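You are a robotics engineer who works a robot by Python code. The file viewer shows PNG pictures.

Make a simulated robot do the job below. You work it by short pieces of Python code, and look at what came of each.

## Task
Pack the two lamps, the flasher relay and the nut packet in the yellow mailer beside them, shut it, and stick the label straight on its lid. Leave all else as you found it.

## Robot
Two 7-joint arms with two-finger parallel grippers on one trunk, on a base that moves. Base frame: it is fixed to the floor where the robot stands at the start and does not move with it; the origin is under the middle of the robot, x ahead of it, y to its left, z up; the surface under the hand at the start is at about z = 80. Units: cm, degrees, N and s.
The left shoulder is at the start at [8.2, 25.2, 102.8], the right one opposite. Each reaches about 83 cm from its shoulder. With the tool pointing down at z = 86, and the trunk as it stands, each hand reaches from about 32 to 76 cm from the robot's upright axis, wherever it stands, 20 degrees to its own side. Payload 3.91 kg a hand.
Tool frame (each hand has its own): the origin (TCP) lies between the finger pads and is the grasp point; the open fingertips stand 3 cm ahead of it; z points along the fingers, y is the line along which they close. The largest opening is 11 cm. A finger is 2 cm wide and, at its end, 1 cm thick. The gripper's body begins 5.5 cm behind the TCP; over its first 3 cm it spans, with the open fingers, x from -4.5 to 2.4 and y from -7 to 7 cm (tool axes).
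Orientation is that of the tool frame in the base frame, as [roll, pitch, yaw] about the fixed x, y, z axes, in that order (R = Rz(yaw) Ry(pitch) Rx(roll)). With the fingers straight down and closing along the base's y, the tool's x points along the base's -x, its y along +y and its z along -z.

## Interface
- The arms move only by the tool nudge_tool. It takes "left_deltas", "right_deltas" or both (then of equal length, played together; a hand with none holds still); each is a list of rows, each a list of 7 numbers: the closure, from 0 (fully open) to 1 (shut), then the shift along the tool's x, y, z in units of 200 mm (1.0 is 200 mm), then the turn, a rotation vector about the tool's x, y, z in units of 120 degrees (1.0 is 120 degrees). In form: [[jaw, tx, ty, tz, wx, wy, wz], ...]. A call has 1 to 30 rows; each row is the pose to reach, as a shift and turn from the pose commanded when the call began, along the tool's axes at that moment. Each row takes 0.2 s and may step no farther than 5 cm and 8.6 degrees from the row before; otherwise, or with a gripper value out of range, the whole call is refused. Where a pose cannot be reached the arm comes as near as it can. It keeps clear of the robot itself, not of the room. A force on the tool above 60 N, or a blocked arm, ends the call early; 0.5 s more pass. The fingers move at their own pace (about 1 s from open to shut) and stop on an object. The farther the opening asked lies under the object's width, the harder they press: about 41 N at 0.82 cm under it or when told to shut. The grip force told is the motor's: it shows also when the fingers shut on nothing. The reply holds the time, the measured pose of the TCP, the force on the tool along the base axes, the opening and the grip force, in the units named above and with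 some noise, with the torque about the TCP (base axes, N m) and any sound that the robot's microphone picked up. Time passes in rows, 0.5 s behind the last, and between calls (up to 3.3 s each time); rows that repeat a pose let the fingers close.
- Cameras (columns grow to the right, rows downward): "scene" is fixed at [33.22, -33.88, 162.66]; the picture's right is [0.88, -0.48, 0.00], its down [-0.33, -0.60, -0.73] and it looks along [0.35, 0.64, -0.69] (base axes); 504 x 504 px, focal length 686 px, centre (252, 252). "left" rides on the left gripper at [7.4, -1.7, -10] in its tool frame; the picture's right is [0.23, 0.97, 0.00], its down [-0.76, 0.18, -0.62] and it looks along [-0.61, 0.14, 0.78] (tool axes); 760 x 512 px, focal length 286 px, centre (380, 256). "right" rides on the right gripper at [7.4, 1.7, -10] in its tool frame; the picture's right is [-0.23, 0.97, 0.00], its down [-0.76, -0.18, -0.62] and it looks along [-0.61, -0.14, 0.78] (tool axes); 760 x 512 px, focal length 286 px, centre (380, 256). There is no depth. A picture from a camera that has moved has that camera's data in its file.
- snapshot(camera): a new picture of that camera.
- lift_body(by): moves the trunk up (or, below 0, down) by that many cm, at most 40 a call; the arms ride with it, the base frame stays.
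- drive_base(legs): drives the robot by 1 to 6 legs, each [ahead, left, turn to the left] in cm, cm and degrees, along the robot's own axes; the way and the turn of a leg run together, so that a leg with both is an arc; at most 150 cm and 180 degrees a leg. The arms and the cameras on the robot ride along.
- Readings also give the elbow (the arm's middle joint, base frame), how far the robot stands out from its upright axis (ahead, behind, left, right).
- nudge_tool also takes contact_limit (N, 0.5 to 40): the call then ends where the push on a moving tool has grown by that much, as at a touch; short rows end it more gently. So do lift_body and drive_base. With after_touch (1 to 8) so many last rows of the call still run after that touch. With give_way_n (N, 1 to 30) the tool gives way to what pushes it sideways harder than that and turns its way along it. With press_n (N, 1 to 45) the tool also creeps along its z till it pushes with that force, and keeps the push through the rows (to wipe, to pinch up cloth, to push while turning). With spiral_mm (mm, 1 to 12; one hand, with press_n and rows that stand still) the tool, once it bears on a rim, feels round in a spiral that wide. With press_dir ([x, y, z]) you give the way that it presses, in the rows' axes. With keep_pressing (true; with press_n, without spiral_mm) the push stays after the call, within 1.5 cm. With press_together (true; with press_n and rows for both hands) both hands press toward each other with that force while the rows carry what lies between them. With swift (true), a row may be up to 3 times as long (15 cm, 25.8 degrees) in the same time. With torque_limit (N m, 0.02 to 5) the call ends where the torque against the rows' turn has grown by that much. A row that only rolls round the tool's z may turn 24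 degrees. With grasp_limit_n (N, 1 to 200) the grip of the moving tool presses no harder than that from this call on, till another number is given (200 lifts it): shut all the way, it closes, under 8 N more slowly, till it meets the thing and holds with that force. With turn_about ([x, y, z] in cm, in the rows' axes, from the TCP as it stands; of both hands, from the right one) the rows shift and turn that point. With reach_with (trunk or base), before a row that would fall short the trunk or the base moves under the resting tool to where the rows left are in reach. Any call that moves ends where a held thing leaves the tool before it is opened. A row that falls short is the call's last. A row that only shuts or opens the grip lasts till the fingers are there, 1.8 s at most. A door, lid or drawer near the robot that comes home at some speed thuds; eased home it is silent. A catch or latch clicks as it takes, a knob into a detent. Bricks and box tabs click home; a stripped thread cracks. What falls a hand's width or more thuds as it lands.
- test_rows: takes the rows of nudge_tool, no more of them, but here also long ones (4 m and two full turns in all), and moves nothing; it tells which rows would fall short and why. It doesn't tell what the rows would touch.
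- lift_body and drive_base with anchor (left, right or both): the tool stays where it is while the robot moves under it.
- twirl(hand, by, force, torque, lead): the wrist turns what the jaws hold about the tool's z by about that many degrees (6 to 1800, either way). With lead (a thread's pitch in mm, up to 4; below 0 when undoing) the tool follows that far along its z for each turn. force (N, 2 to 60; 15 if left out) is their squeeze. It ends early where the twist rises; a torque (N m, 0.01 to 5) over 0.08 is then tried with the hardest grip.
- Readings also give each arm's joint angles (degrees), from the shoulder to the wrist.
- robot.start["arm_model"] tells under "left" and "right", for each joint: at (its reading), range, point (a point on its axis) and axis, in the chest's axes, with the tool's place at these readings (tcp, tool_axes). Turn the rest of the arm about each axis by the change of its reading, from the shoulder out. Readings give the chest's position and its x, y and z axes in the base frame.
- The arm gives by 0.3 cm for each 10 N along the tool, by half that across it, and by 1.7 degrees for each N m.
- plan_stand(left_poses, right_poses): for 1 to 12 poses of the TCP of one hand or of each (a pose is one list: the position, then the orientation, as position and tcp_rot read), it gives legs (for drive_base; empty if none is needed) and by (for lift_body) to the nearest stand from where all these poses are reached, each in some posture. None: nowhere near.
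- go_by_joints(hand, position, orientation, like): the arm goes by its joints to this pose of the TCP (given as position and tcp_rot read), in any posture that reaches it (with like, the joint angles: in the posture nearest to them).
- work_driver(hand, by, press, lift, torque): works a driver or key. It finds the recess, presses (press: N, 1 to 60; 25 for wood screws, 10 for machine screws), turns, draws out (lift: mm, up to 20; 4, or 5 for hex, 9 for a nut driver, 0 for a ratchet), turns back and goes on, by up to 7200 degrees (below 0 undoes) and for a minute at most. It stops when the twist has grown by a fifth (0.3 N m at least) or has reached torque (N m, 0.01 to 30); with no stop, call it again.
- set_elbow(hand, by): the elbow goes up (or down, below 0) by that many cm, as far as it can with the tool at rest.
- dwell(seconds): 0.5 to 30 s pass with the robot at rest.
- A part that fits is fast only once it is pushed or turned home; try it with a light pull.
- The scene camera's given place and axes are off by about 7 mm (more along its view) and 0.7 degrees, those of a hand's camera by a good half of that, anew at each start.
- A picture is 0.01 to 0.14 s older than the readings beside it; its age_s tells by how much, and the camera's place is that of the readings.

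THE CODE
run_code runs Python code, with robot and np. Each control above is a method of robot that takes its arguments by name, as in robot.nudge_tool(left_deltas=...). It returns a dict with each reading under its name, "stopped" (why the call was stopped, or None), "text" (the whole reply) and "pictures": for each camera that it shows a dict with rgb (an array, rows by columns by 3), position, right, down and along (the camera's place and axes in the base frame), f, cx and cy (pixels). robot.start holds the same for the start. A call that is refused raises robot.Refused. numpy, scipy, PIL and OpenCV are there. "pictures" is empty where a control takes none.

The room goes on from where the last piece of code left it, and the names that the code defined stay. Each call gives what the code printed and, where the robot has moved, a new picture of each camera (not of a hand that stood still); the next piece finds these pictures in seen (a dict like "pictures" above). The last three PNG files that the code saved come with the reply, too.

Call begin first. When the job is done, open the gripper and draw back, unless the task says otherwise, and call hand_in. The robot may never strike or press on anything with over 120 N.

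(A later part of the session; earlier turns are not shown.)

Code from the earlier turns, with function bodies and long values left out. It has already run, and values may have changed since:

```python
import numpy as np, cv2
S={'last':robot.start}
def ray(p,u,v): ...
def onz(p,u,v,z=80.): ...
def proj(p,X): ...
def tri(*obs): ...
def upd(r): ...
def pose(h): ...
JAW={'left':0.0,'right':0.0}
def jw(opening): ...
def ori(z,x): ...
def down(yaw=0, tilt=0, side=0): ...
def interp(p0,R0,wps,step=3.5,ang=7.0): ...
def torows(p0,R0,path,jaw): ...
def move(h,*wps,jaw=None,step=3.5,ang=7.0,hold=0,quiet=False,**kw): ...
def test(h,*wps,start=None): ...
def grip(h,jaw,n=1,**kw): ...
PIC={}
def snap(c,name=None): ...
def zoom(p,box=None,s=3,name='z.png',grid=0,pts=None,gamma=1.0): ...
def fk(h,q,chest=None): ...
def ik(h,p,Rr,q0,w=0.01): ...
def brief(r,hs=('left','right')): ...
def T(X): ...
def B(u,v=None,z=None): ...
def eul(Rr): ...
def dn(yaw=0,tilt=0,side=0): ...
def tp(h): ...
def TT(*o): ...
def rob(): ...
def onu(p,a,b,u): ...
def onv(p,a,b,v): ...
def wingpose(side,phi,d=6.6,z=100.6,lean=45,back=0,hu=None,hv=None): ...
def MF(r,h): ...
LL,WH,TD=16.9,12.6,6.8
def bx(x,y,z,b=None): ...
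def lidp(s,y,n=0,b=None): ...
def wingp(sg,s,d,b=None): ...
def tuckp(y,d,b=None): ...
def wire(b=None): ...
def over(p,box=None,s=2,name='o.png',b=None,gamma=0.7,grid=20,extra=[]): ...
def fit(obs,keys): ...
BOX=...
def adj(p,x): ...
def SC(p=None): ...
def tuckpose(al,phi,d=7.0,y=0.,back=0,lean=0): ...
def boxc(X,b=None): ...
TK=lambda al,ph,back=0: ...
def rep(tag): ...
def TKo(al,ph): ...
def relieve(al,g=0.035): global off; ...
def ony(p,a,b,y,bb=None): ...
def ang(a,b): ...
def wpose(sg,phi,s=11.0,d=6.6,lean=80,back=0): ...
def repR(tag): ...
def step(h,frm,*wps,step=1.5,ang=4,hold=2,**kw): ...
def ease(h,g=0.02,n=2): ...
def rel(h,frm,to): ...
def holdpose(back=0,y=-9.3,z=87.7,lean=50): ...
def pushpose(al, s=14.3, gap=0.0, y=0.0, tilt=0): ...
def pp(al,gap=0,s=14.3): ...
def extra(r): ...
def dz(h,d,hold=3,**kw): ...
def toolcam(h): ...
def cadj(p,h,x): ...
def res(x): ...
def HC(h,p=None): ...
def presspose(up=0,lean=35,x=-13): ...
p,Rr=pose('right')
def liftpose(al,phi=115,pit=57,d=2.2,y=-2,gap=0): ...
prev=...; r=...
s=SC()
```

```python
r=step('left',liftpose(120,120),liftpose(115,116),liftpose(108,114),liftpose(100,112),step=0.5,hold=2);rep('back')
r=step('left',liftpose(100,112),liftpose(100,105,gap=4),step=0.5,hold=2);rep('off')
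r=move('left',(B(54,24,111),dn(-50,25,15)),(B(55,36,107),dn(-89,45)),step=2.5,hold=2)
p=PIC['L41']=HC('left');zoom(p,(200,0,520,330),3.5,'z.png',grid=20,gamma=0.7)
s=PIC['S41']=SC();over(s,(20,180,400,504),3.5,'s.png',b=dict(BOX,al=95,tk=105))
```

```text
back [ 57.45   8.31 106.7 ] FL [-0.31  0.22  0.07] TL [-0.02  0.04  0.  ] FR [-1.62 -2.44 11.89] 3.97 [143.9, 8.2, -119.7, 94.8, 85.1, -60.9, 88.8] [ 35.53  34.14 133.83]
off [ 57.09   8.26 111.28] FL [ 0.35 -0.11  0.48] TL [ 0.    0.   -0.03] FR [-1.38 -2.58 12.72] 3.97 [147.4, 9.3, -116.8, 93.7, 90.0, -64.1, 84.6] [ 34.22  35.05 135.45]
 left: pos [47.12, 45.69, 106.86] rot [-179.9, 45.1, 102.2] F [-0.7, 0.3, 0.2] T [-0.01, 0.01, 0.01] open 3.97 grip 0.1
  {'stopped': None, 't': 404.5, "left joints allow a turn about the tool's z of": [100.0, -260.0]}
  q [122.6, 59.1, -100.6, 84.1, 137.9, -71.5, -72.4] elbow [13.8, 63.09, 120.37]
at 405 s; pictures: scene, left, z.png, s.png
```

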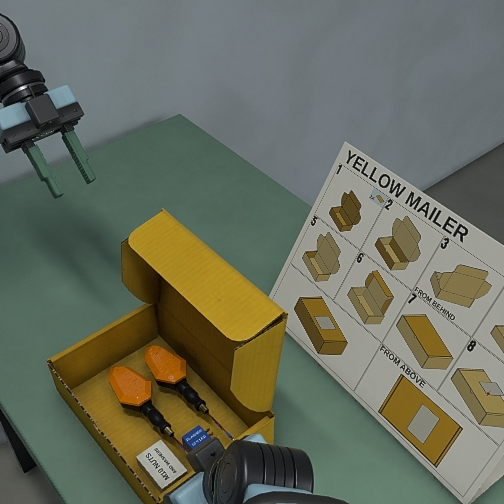

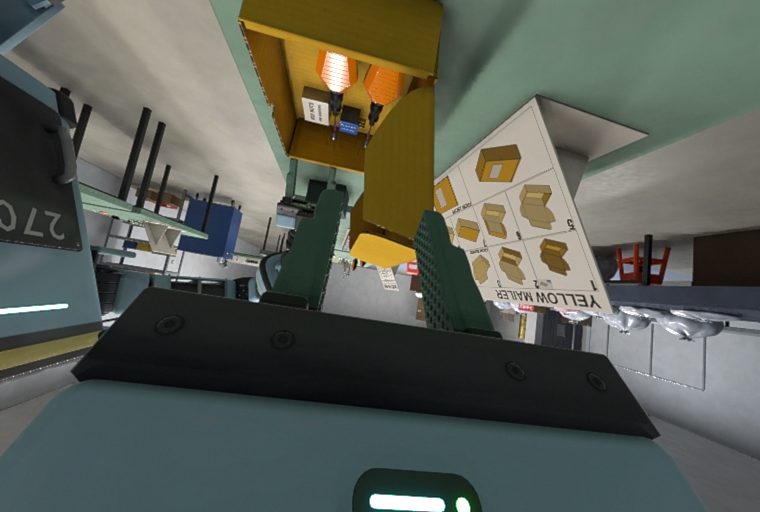

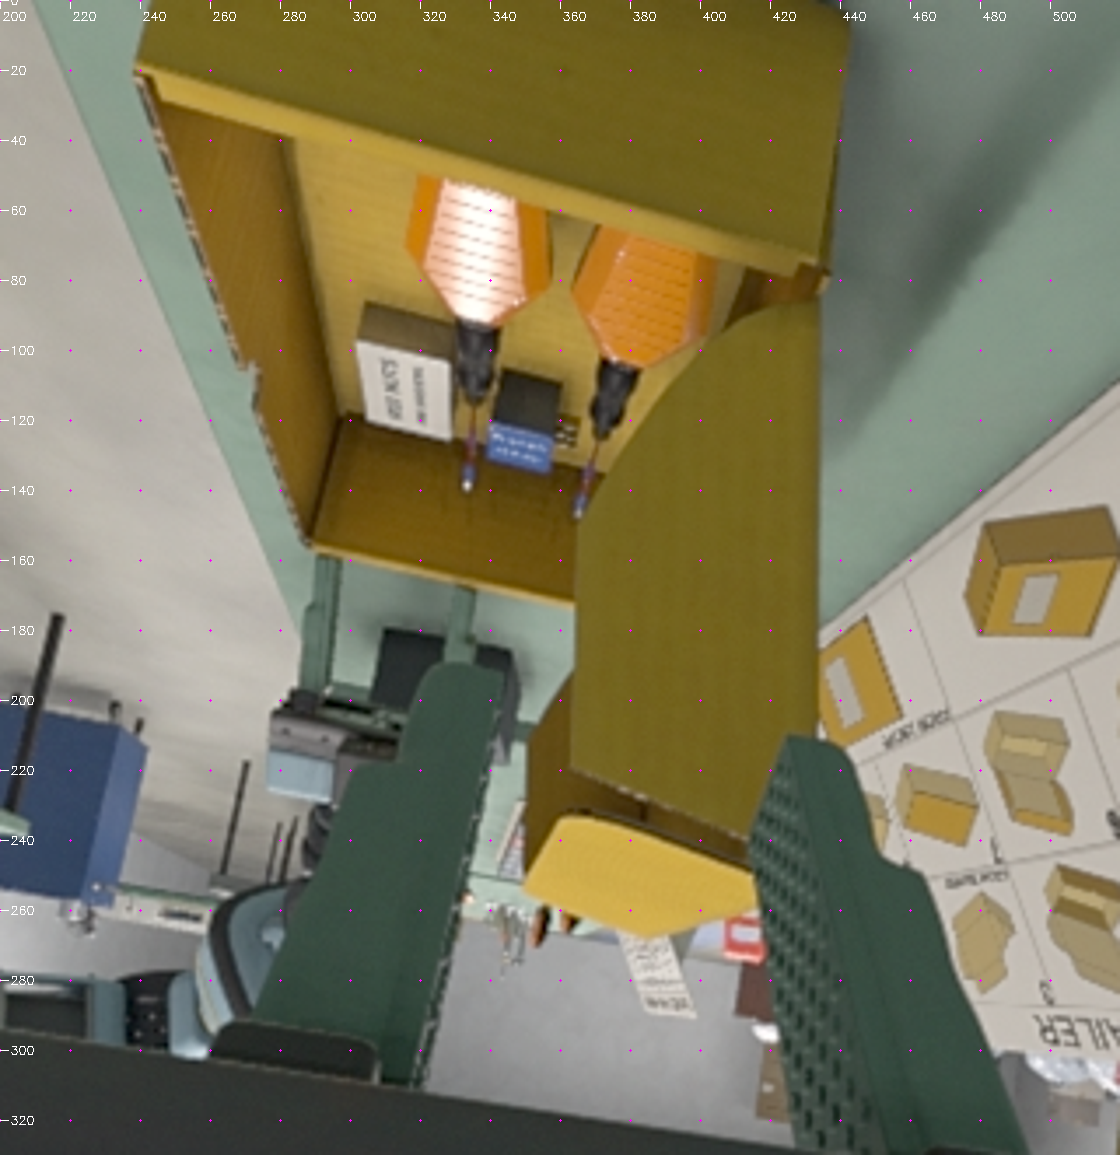

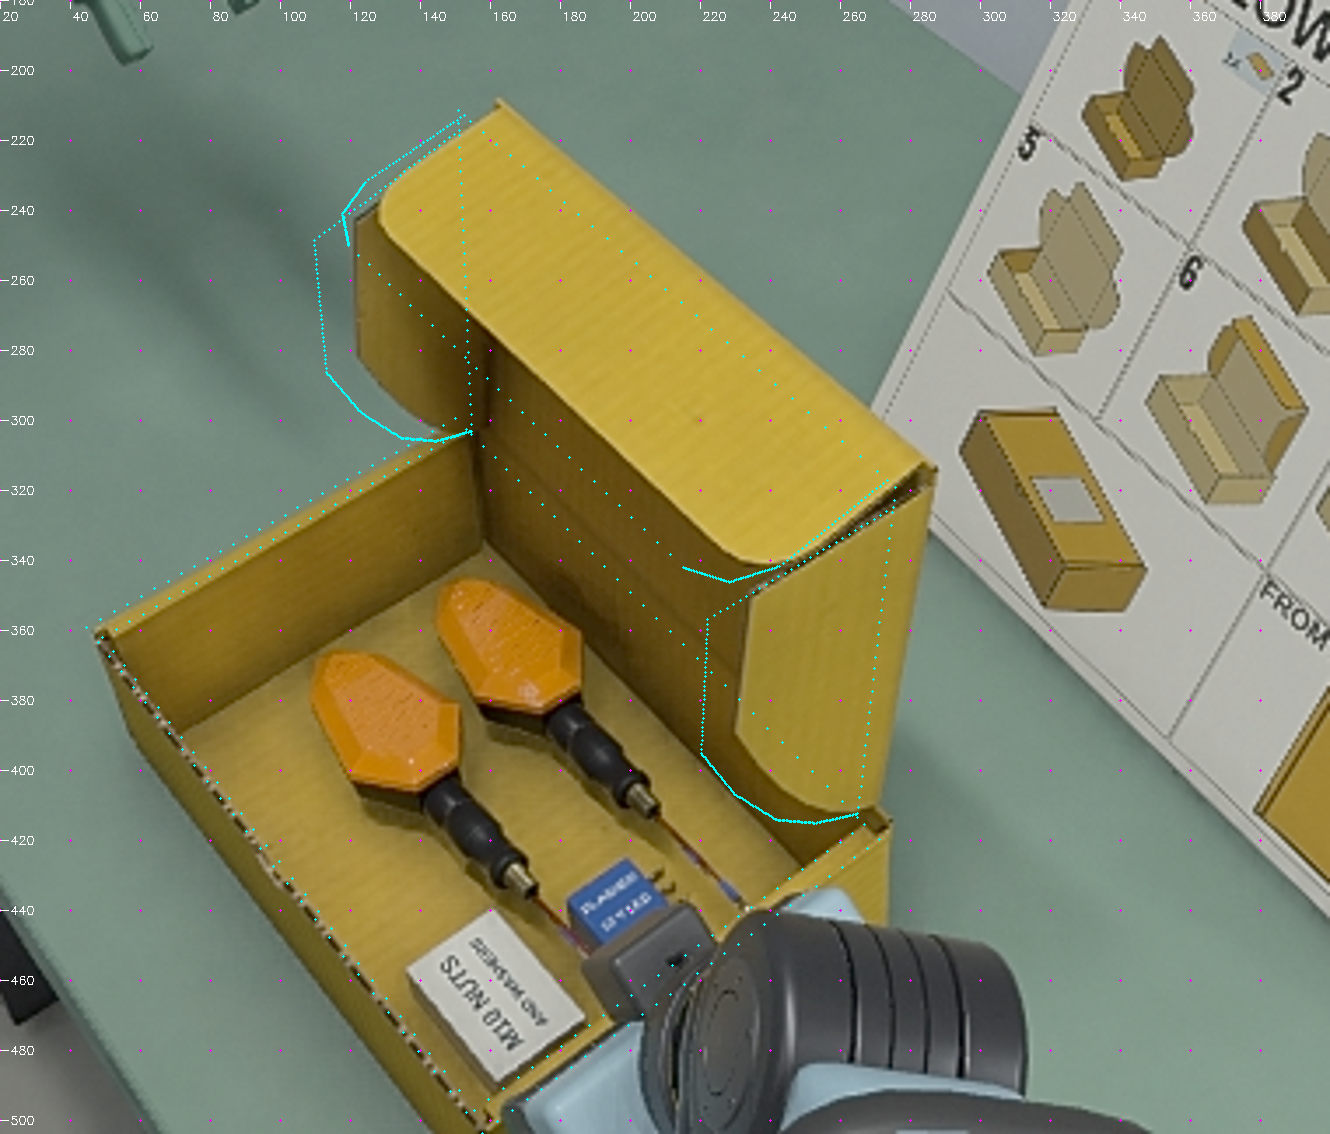

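```python
L41=PIC['L41']
P={n:ony(L41,*a) for n,a in dict(hinge=(433,84,12.7),wallback=(433,75,13.85),lidmid=(433.5,205,12.75),tip=(359,235,10.2),fartip=(350,253,-10.2),farcrease=(385,267,-12.4),wingtop=(363,219,12.6),frontwall=(239,18,13.85)).items()}
for n,v in P.items(): print(n,v)
al=ang(P['hinge'],P['lidmid']);print('alpha',al,'beta',ang(P['farcrease'],P['fartip']))
s=PIC['S41']
BOX.update(al=100)
b=fit([(s,lambda b:lidp(17.25,12.75,0,b),(162.5,208)),(s,lambda b:lidp(17.25,-12.75,0,b),(287.5,313.5)),(s,lambda b:wingp(-1,14.1,6.55,b),(234,350.5)),(s,lambda b:wingp(1,14.1,6.55,b),(121.5,242.5)),(s,lambda b:tuckp(-10,TD,b),(225,335)),(s,lambda b:tuckp(10,TD,b),(133,248)),(s,lambda b:lidp(0.3,-12.75,0,b),(270,411))],['u','v','yaw','al','wl','wr','tk'])
```

```text
hinge [ 0.6  12.7  87.91]
wallback [ 0.2  13.85 87.97]
lidmid [ 2.38 12.75 99.81]
tip [ -3.8   10.2  103.44]
fartip [ -3.61 -10.2  103.06]
farcrease [  3.   -12.4  104.17]
wingtop [ -3.83  12.6  102.38]
frontwall [-17.14  13.85  87.74]
alpha 98.52039134724305 beta -9.49802834484935
{'u': np.float64(59.75), 'v': np.float64(10.37), 'yaw': np.float64(0.44), 'al': np.float64(98.18), 'wl': np.float64(93.01), 'wr': np.float64(99.36), 'tk': np.float64(109.43)} res [-0.8 -1.7 -0.1  0.8  0.1 -0.1  0.3 -0.3  1.6  2.1 -1.3 -2.  -0.2 -0. ]
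at 405 s; pictures: none, as the robot has not moved
```

```python
BOX.update(u=59.65,v=10.4,yaw=0.6,al=98.5,tk=108,wl=92.5,wr=100);HZ=87.55
r=move('left',(B(49,32,108),dn(-89,30,35)),(B(46,18,105),dn(-89,5,85)),TK(98.5,108,back=6),jaw=jw(4),step=2.5,hold=2)
p=HC('left');over(p,(200,0,560,330),3.3,'a.png')
rep('pre')
```

```text
left: pos [42.07, 33.37, 106.49] rot [118.0, 10.9, 88.0] F [0.5, -0.5, -0.5] T [-0.01, 0.0, -0.03] open 3.97 grip 0.0
  {'stopped': None, 't': 407.1, 'left hand out of reach, approached as far as the arm can': 'row 11 (row 11: joint 4 at its end (1 is at the shoulder); short by 1.7 cm and 7.0 degrees)', "left joints allow a turn about the tool's z of": [210.0, -260.0]}
  q [122.9, 60.9, -106.9, 144.0, 23.1, -62.6, 7.9] elbow [12.93, 63.56, 119.92]
pre [ 47.62  24.81 106.49] FL [ 0.4  -0.59 -0.5 ] TL [-0.01  0.   -0.03] FR [ 0.44 -4.06 10.6 ] 3.97 [122.9, 60.9, -106.9, 144.0, 23.1, -62.6, 7.9] [ 24.72  59.97 119.92]
at 407 s; pictures: scene, left, a.png
```

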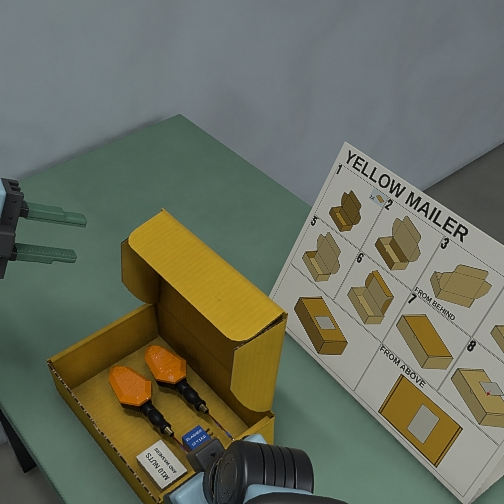

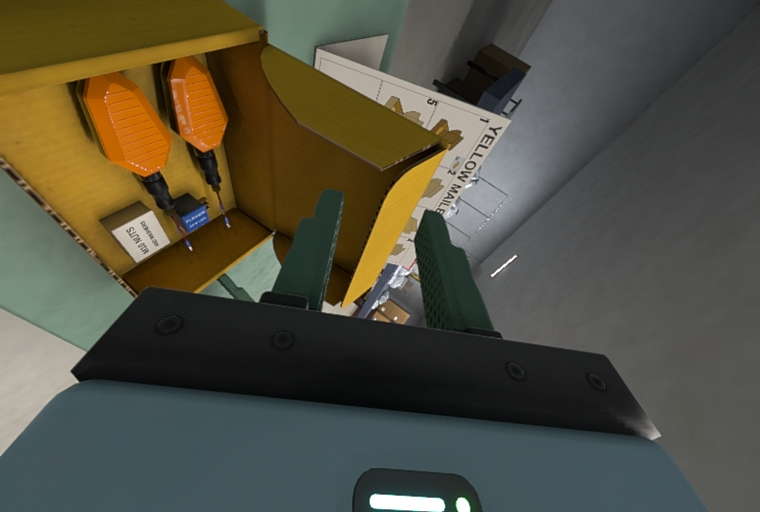

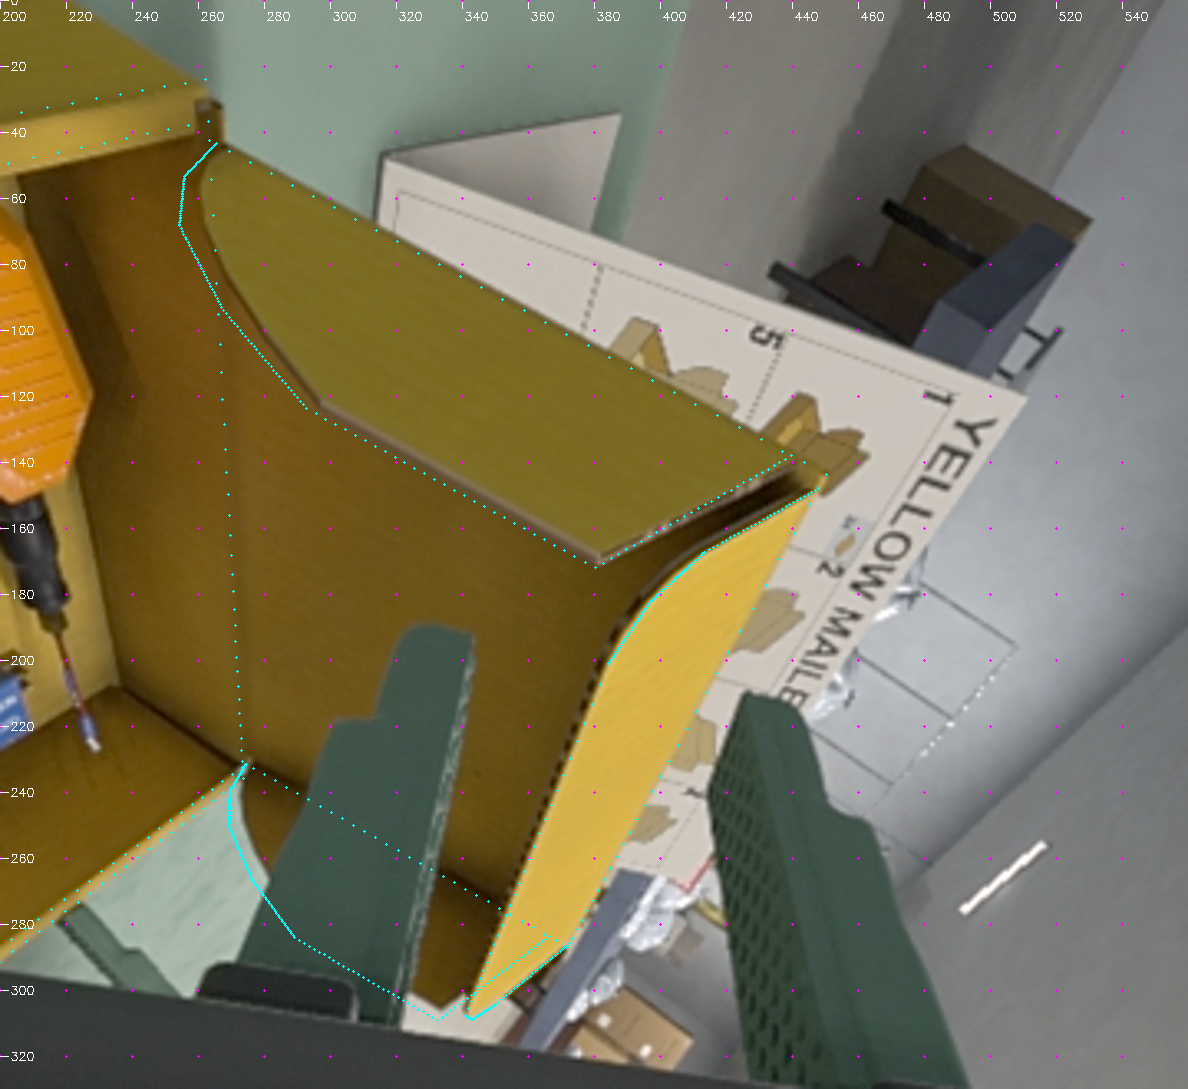

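```python
w=[(B(49,18,106),dn(-89,12,60)),(B(49.5,11.3,105),dn(-89,3,75)),TK(98.5,108,back=5.5)]
t=test('left',*w,TK(98.5,108))
if 'every row' in t['text']:
    r=move('left',*w,step=2,hold=2)
    p=HC('left');over(p,(200,0,560,330),3.3,'a.png');rep('pre')
```

```text
every row is in reach
 left: pos [47.0, 20.72, 102.4] rot [80.3, -0.1, 101.3] F [0.0, -0.8, -0.4] T [-0.02, 0.01, -0.01] open 3.97 grip 0.0
  {'stopped': None, 't': 409.9, "left joints allow a turn about the tool's z of": [200.0, -210.0]}
  q [109.5, 12.5, -123.4, 119.2, -19.0, -114.6, 26.0] elbow [31.6, 43.91, 114.15]
pre [ 50.07  11.46 102.4 ] FL [ 0.2  -0.2   0.21] TL [-0.02  0.01 -0.01] FR [ 0.46 -2.53 11.43] 3.97 [109.5, 12.5, -123.4, 119.2, -19.0, -114.6, 26.0] [ 39.33  37.14 114.15]
at 410 s; pictures: scene, left, a.png
```

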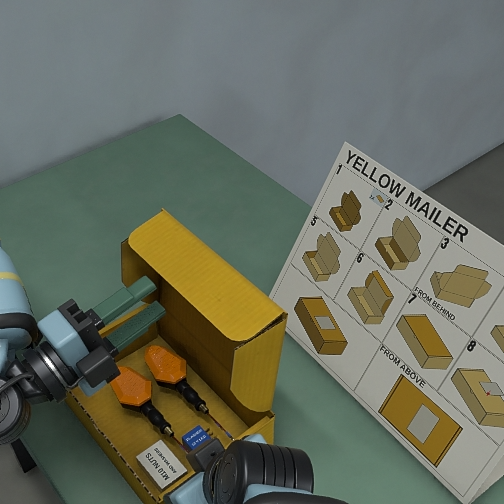

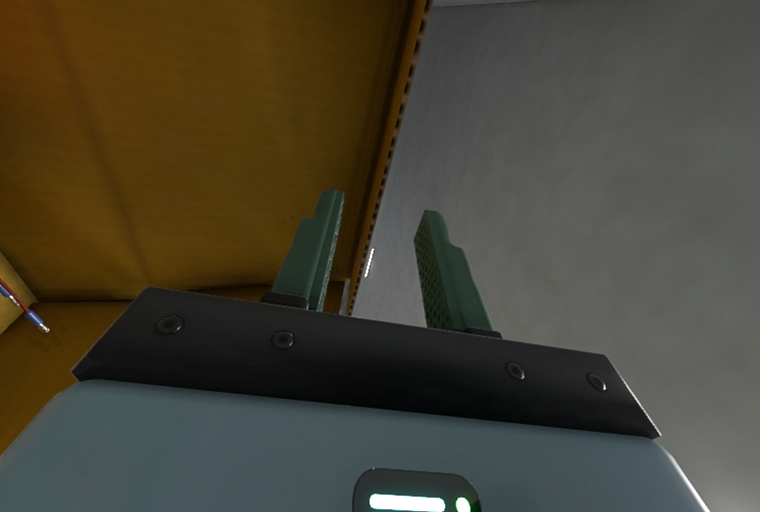

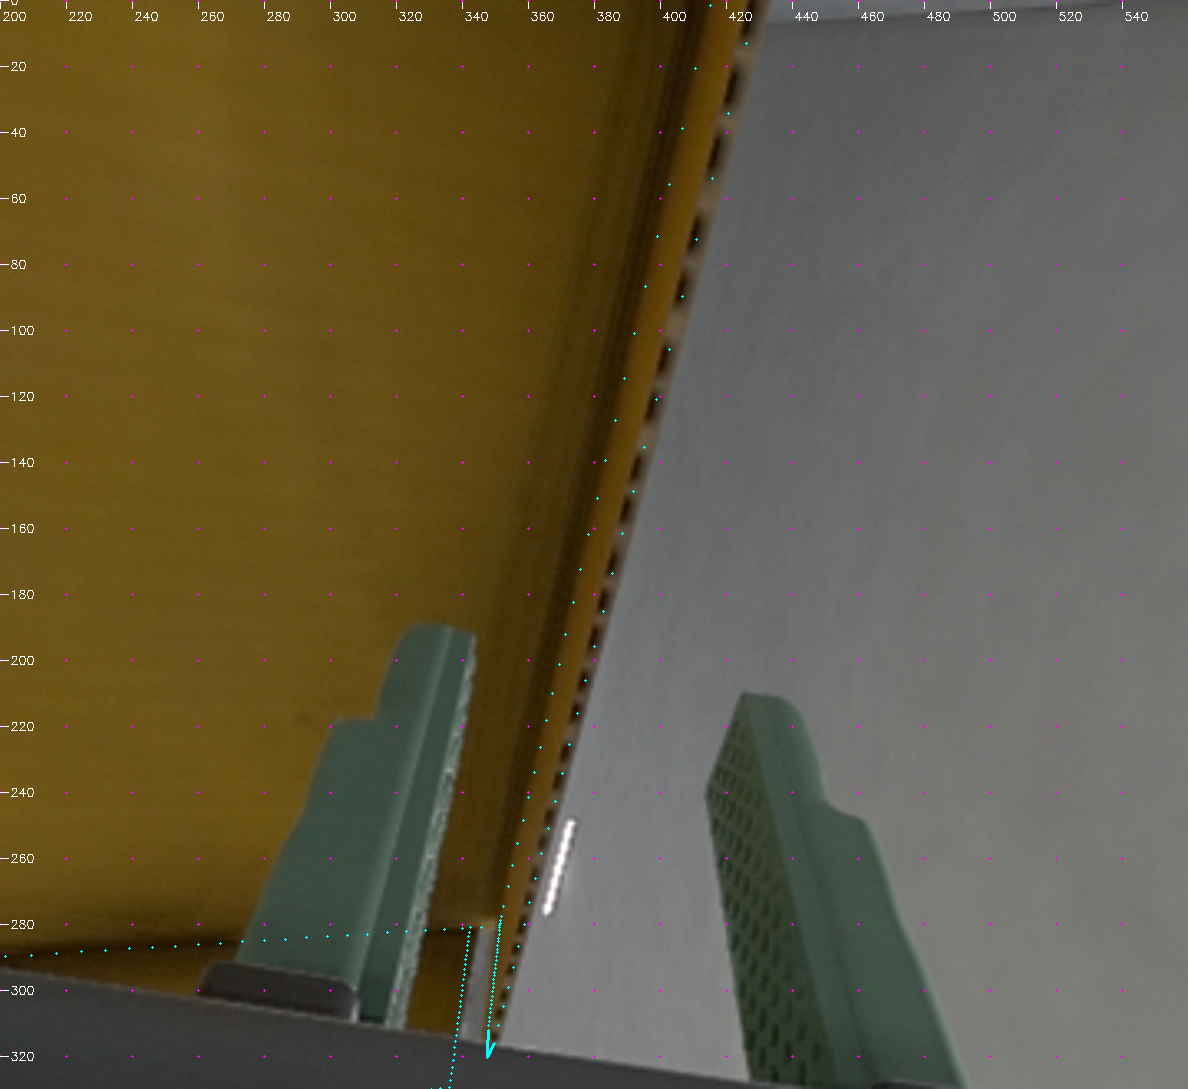

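```python
r=move('left',TK(98.5,108),step=1.5,contact_limit=4,hold=1)
if not r['stopped']:
    r=grip('left',1.0,n=3,grasp_limit_n=14)
    prev=108
    for ph in(95,82,69,56,43,31):
        r=step('left',TK(98.5,prev),TK(98.5,(prev+ph)/2),TK(98.5,ph),hold=3);prev=ph
        rep(ph)
        if r['stopped']:break
        if np.linalg.norm(MF(r,'left'))>4.5: ease('left',0.015,1)
        if np.linalg.norm(MF(S['last'],'left'))>10:break
s=SC();over(s,(20,160,400,504),3.3,'s.png',b=dict(BOX,tk=prev))
```

```text
left: pos [52.62, 21.79, 103.34] rot [80.5, -0.1, 101.2] F [-0.1, 0.2, -0.2] T [0.0, -0.01, 0.0] open 3.97 grip 0.0
  {'stopped': None, 't': 412.7, "left joints allow a turn about the tool's z of": [230.0, -210.0]}
  q [106.2, 17.0, -115.4, 111.1, -22.0, -101.9, 21.3] elbow [30.03, 46.12, 112.72]
 left: pos [52.61, 21.83, 103.37] rot [80.6, 0.0, 101.3] F [-0.6, 1.9, -0.1] T [0.02, 0.03, 0.03] open 0.26 grip 14.0
  {'stopped': None, 't': 415.9, "left joints allow a turn about the tool's z of": [230.0, -210.0]}
  q [106.0, 17.2, -115.0, 111.2, -22.0, -101.7, 21.0] elbow [30.46, 45.93, 112.78]
95 [ 55.63  11.36 104.83] FL [ 0.48  2.21 -1.36] TL [-0.01  0.04  0.02] FR [-1.15 -4.03 12.68] 0.26 [108.5, 19.6, -107.8, 116.3, -5.9, -97.8, 16.0] [ 38.25  40.91 114.88]
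82 [ 56.06  11.31 106.37] FL [-0.38  0.97 -3.17] TL [0.01 0.17 0.03] FR [-0.94 -4.22 12.74] 0.26 [111.9, 21.1, -100.1, 117.3, 12.6, -94.1, 10.3] [ 38.41  41.65 117.02]
69 [ 56.55  11.22 107.62] FL [-0.13  0.13 -4.4 ] TL [0.11 0.17 0.06] FR [-1.   -3.36 11.4 ] 0.26 [113.8, 21.7, -92.4, 113.9, 30.3, -91.4, 3.2] [ 38.17  41.53 118.11]
56 [ 57.31  11.3  108.96] FL [-0.02  0.15 -5.17] TL [0.21 0.13 0.11] FR [-0.42 -2.43 11.49] 0.26 [115.6, 21.0, -86.9, 106.7, 47.0, -89.4, -5.1] [ 38.17  41.43 120.08]
43 [ 58.62  11.46 109.84] FL [-0.38 -0.2  -4.38] TL [0.1  0.06 0.02] FR [ 0.51 -1.71 12.18] 0.26 [116.3, 18.9, -82.3, 96.3, 61.0, -90.5, -14.4] [ 38.44  40.71 120.67]
31 [ 59.83  11.41 110.48] FL [-0.65 -0.12 -5.61] TL [0.18 0.01 0.13] FR [-0.64 -1.53 12.35] 0.26 [116.9, 15.1, -78.8, 83.1, 72.4, -94.0, -24.1] [ 38.84  37.93 120.94]
at 427 s; pictures: scene, left, s.png
```

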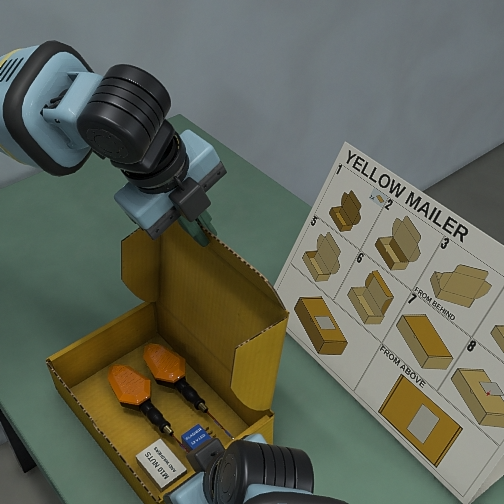

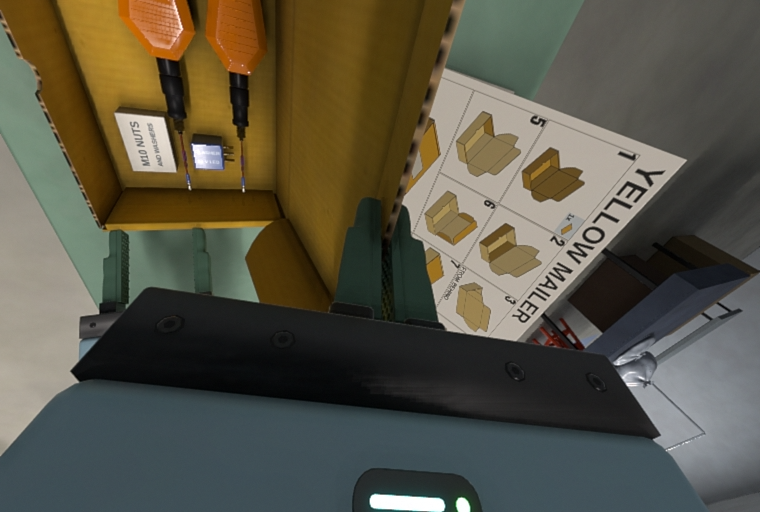

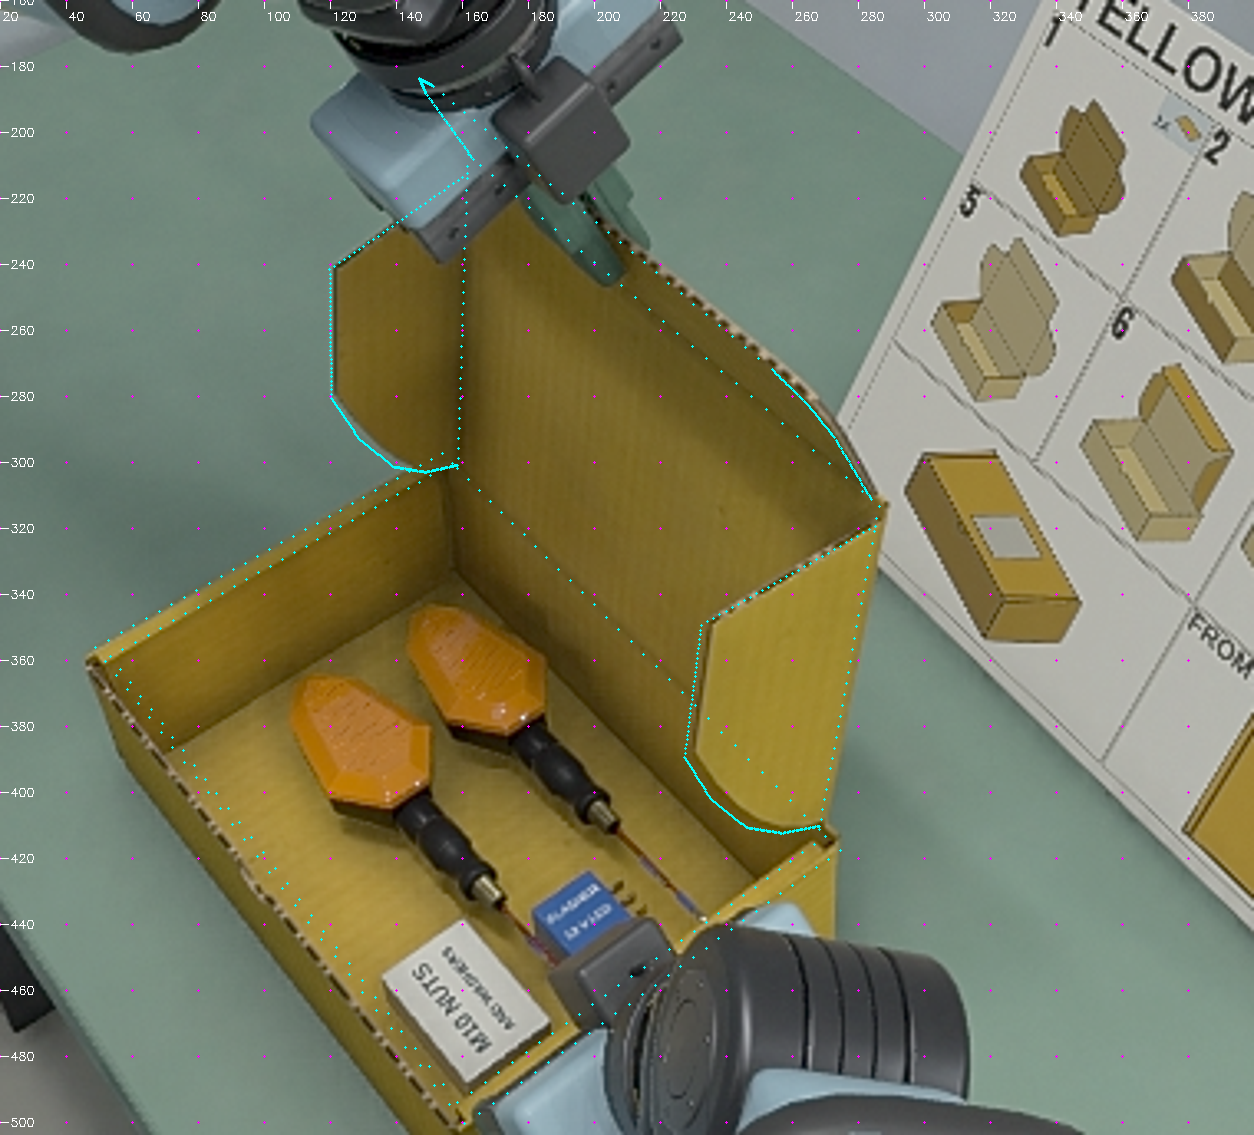

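```python
r=dz('left',[0,0,-0.3]);rep('down')
for ph in(42,52,62):
    r=step('left',TK(98.5,prev),TK(98.5,ph),hold=3);prev=ph;rep(ph)
r=grip('left',jw(5),n=4)
p=PIC['L42']=HC('left');over(p,(200,0,560,330),3.3,'a.png',b=dict(BOX,tk=62))
s=PIC['S42']=SC();over(s,(20,160,400,504),3.3,'s.png',b=dict(BOX,tk=62))
```

```text
down [ 59.78  11.39 110.39] FL [0.33 1.92 0.29] TL [-0.03 -0.1  -0.01] FR [ 1.73 -1.9  11.54] 0.26 [116.6, 15.2, -78.9, 83.2, 72.0, -93.7, -24.1] [ 38.83  38.28 120.66]
42 [ 58.67  11.49 109.87] FL [0.19 2.37 2.11] TL [-0.07 -0.09 -0.07] FR [ 1.9  -1.7  11.58] 0.26 [116.6, 18.9, -82.3, 95.4, 62.4, -90.1, -15.2] [ 38.43  40.28 120.64]
52 [ 57.79  11.38 109.11] FL [0.24 2.64 2.75] TL [ 0.   -0.08 -0.01] FR [ 1.51 -1.78 11.09] 0.26 [115.7, 20.9, -85.3, 104.0, 51.5, -88.9, -8.1] [ 38.35  41.07 120.19]
62 [ 57.05  11.45 108.19] FL [-0.03  3.42  2.8 ] TL [ 0.07 -0.13  0.  ] FR [ 1.87 -1.92 11.19] 0.26 [115.6, 22.1, -90.2, 111.2, 39.1, -89.0, -0.3] [ 38.04  42.31 119.35]
 left: pos [53.57, 21.94, 108.33] rot [126.9, -0.1, 101.6] F [0.0, -0.2, 0.6] T [0.02, -0.04, -0.04] open 5.05 grip 0.0
  {'stopped': None, 't': 434.8, "left joints allow a turn about the tool's z of": [210.0, -240.0]}
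  q [115.8, 21.8, -89.8, 111.1, 40.1, -90.0, -0.4] elbow [29.5, 48.27, 119.32]
at 435 s; pictures: scene, left, a.png, s.png
```

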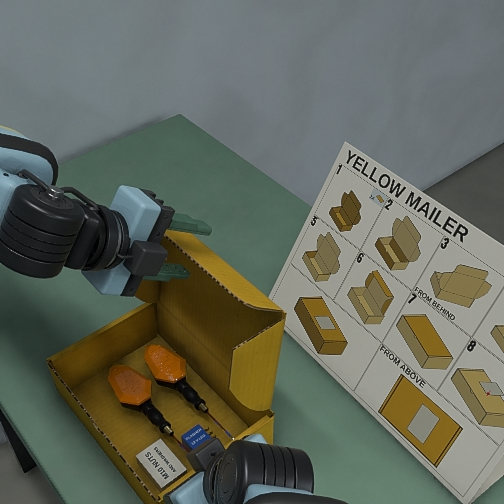

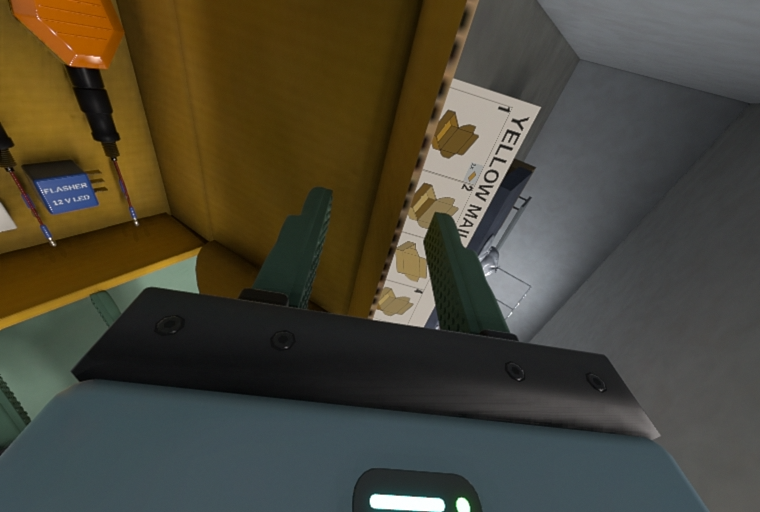

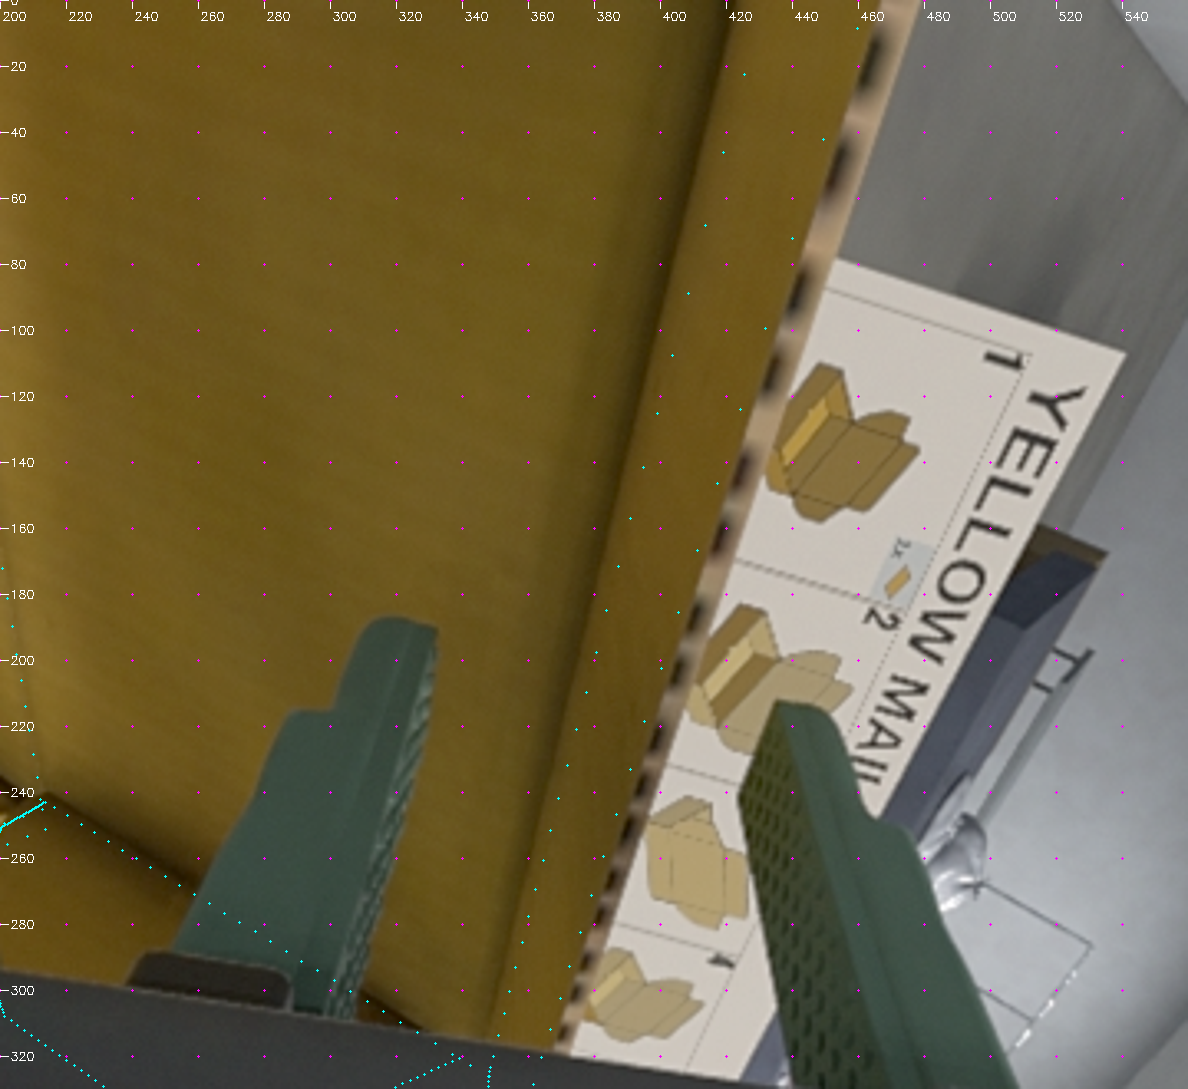

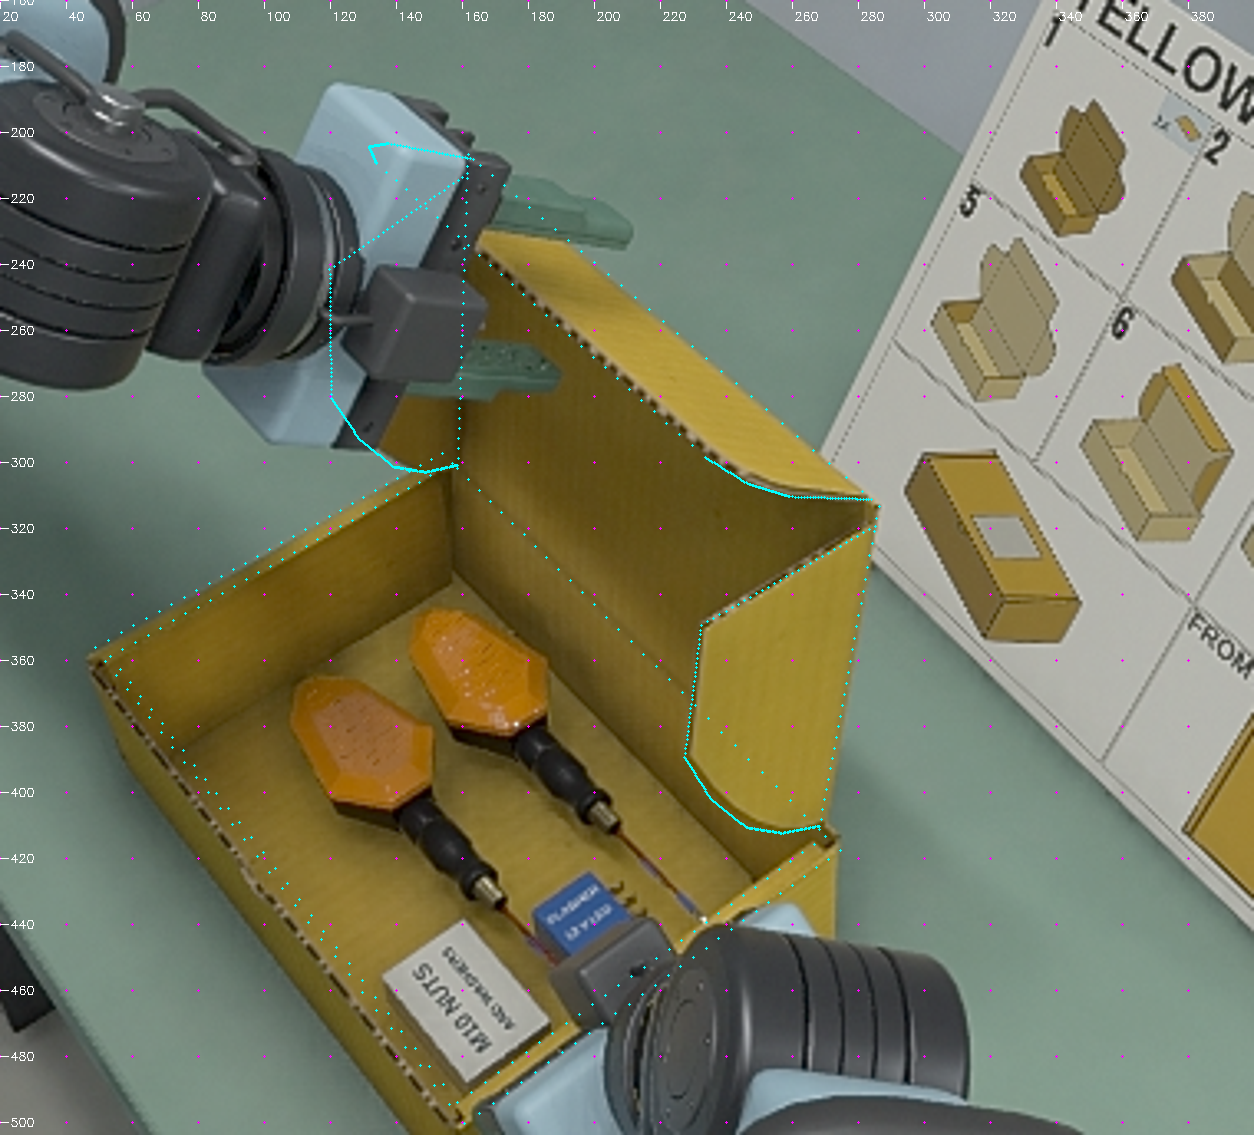

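```python
BOX.update(tk=58,al=98.0,u=59.55)
p,Rr=pose('left')
r=move('left',(p-Rr.apply([0,0,6]),Rr),(B(50,26,113),dn(-60,15,20)),(B(52,34,111),dn(-45,20)),step=2.5)
r=dz('right',[0,-0.3,1.5],hold=1);print(extra(r),MF(r,'right'))
WP=lambda f,back=0: wpose(-1,f,s=11.5,lean=55,back=back)
w=[(B(47,-8,98),dn(70,35)),(B(48,-5,105),dn(20,40)),WP(100,back=6)]
t=test('right',*w,WP(100),WP(80),WP(60))
if 'every row' in t['text']:
    r=move('right',*w,jaw=jw(4),step=2,hold=2)
    p=HC('right');over(p,(200,0,560,330),3.3,'a.png')
```

```text
left: pos [44.85, 43.04, 110.72] rot [-179.8, 20.0, 145.7] F [-0.5, 1.1, 0.4] T [0.02, -0.01, 0.03] open 5.05 grip 0.2
  {'stopped': None, 't': 437.9, "left joints allow a turn about the tool's z of": [170.0, -160.0]}
  q [106.3, 55.9, -63.3, 106.0, 91.4, -91.8, 4.1] elbow [15.21, 62.06, 117.03]
[] [-0.76 -0.26  0.7 ]
every row is in reach
 right: pos [49.69, 9.19, 103.93] rot [-178.1, 47.1, -177.1] F [0.0, 0.4, 0.0] T [-0.01, -0.02, 0.05] open 3.99 grip 0.0
  {'stopped': None, 't': 442.9, "right joints allow a turn about the tool's z of": [80.0, -310.0]}
  q [126.1, 21.8, -104.4, 121.5, 51.8, -93.2, 111.1] elbow [42.38, -20.27, 124.39]
at 443 s; pictures: scene, right, left, a.png
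```

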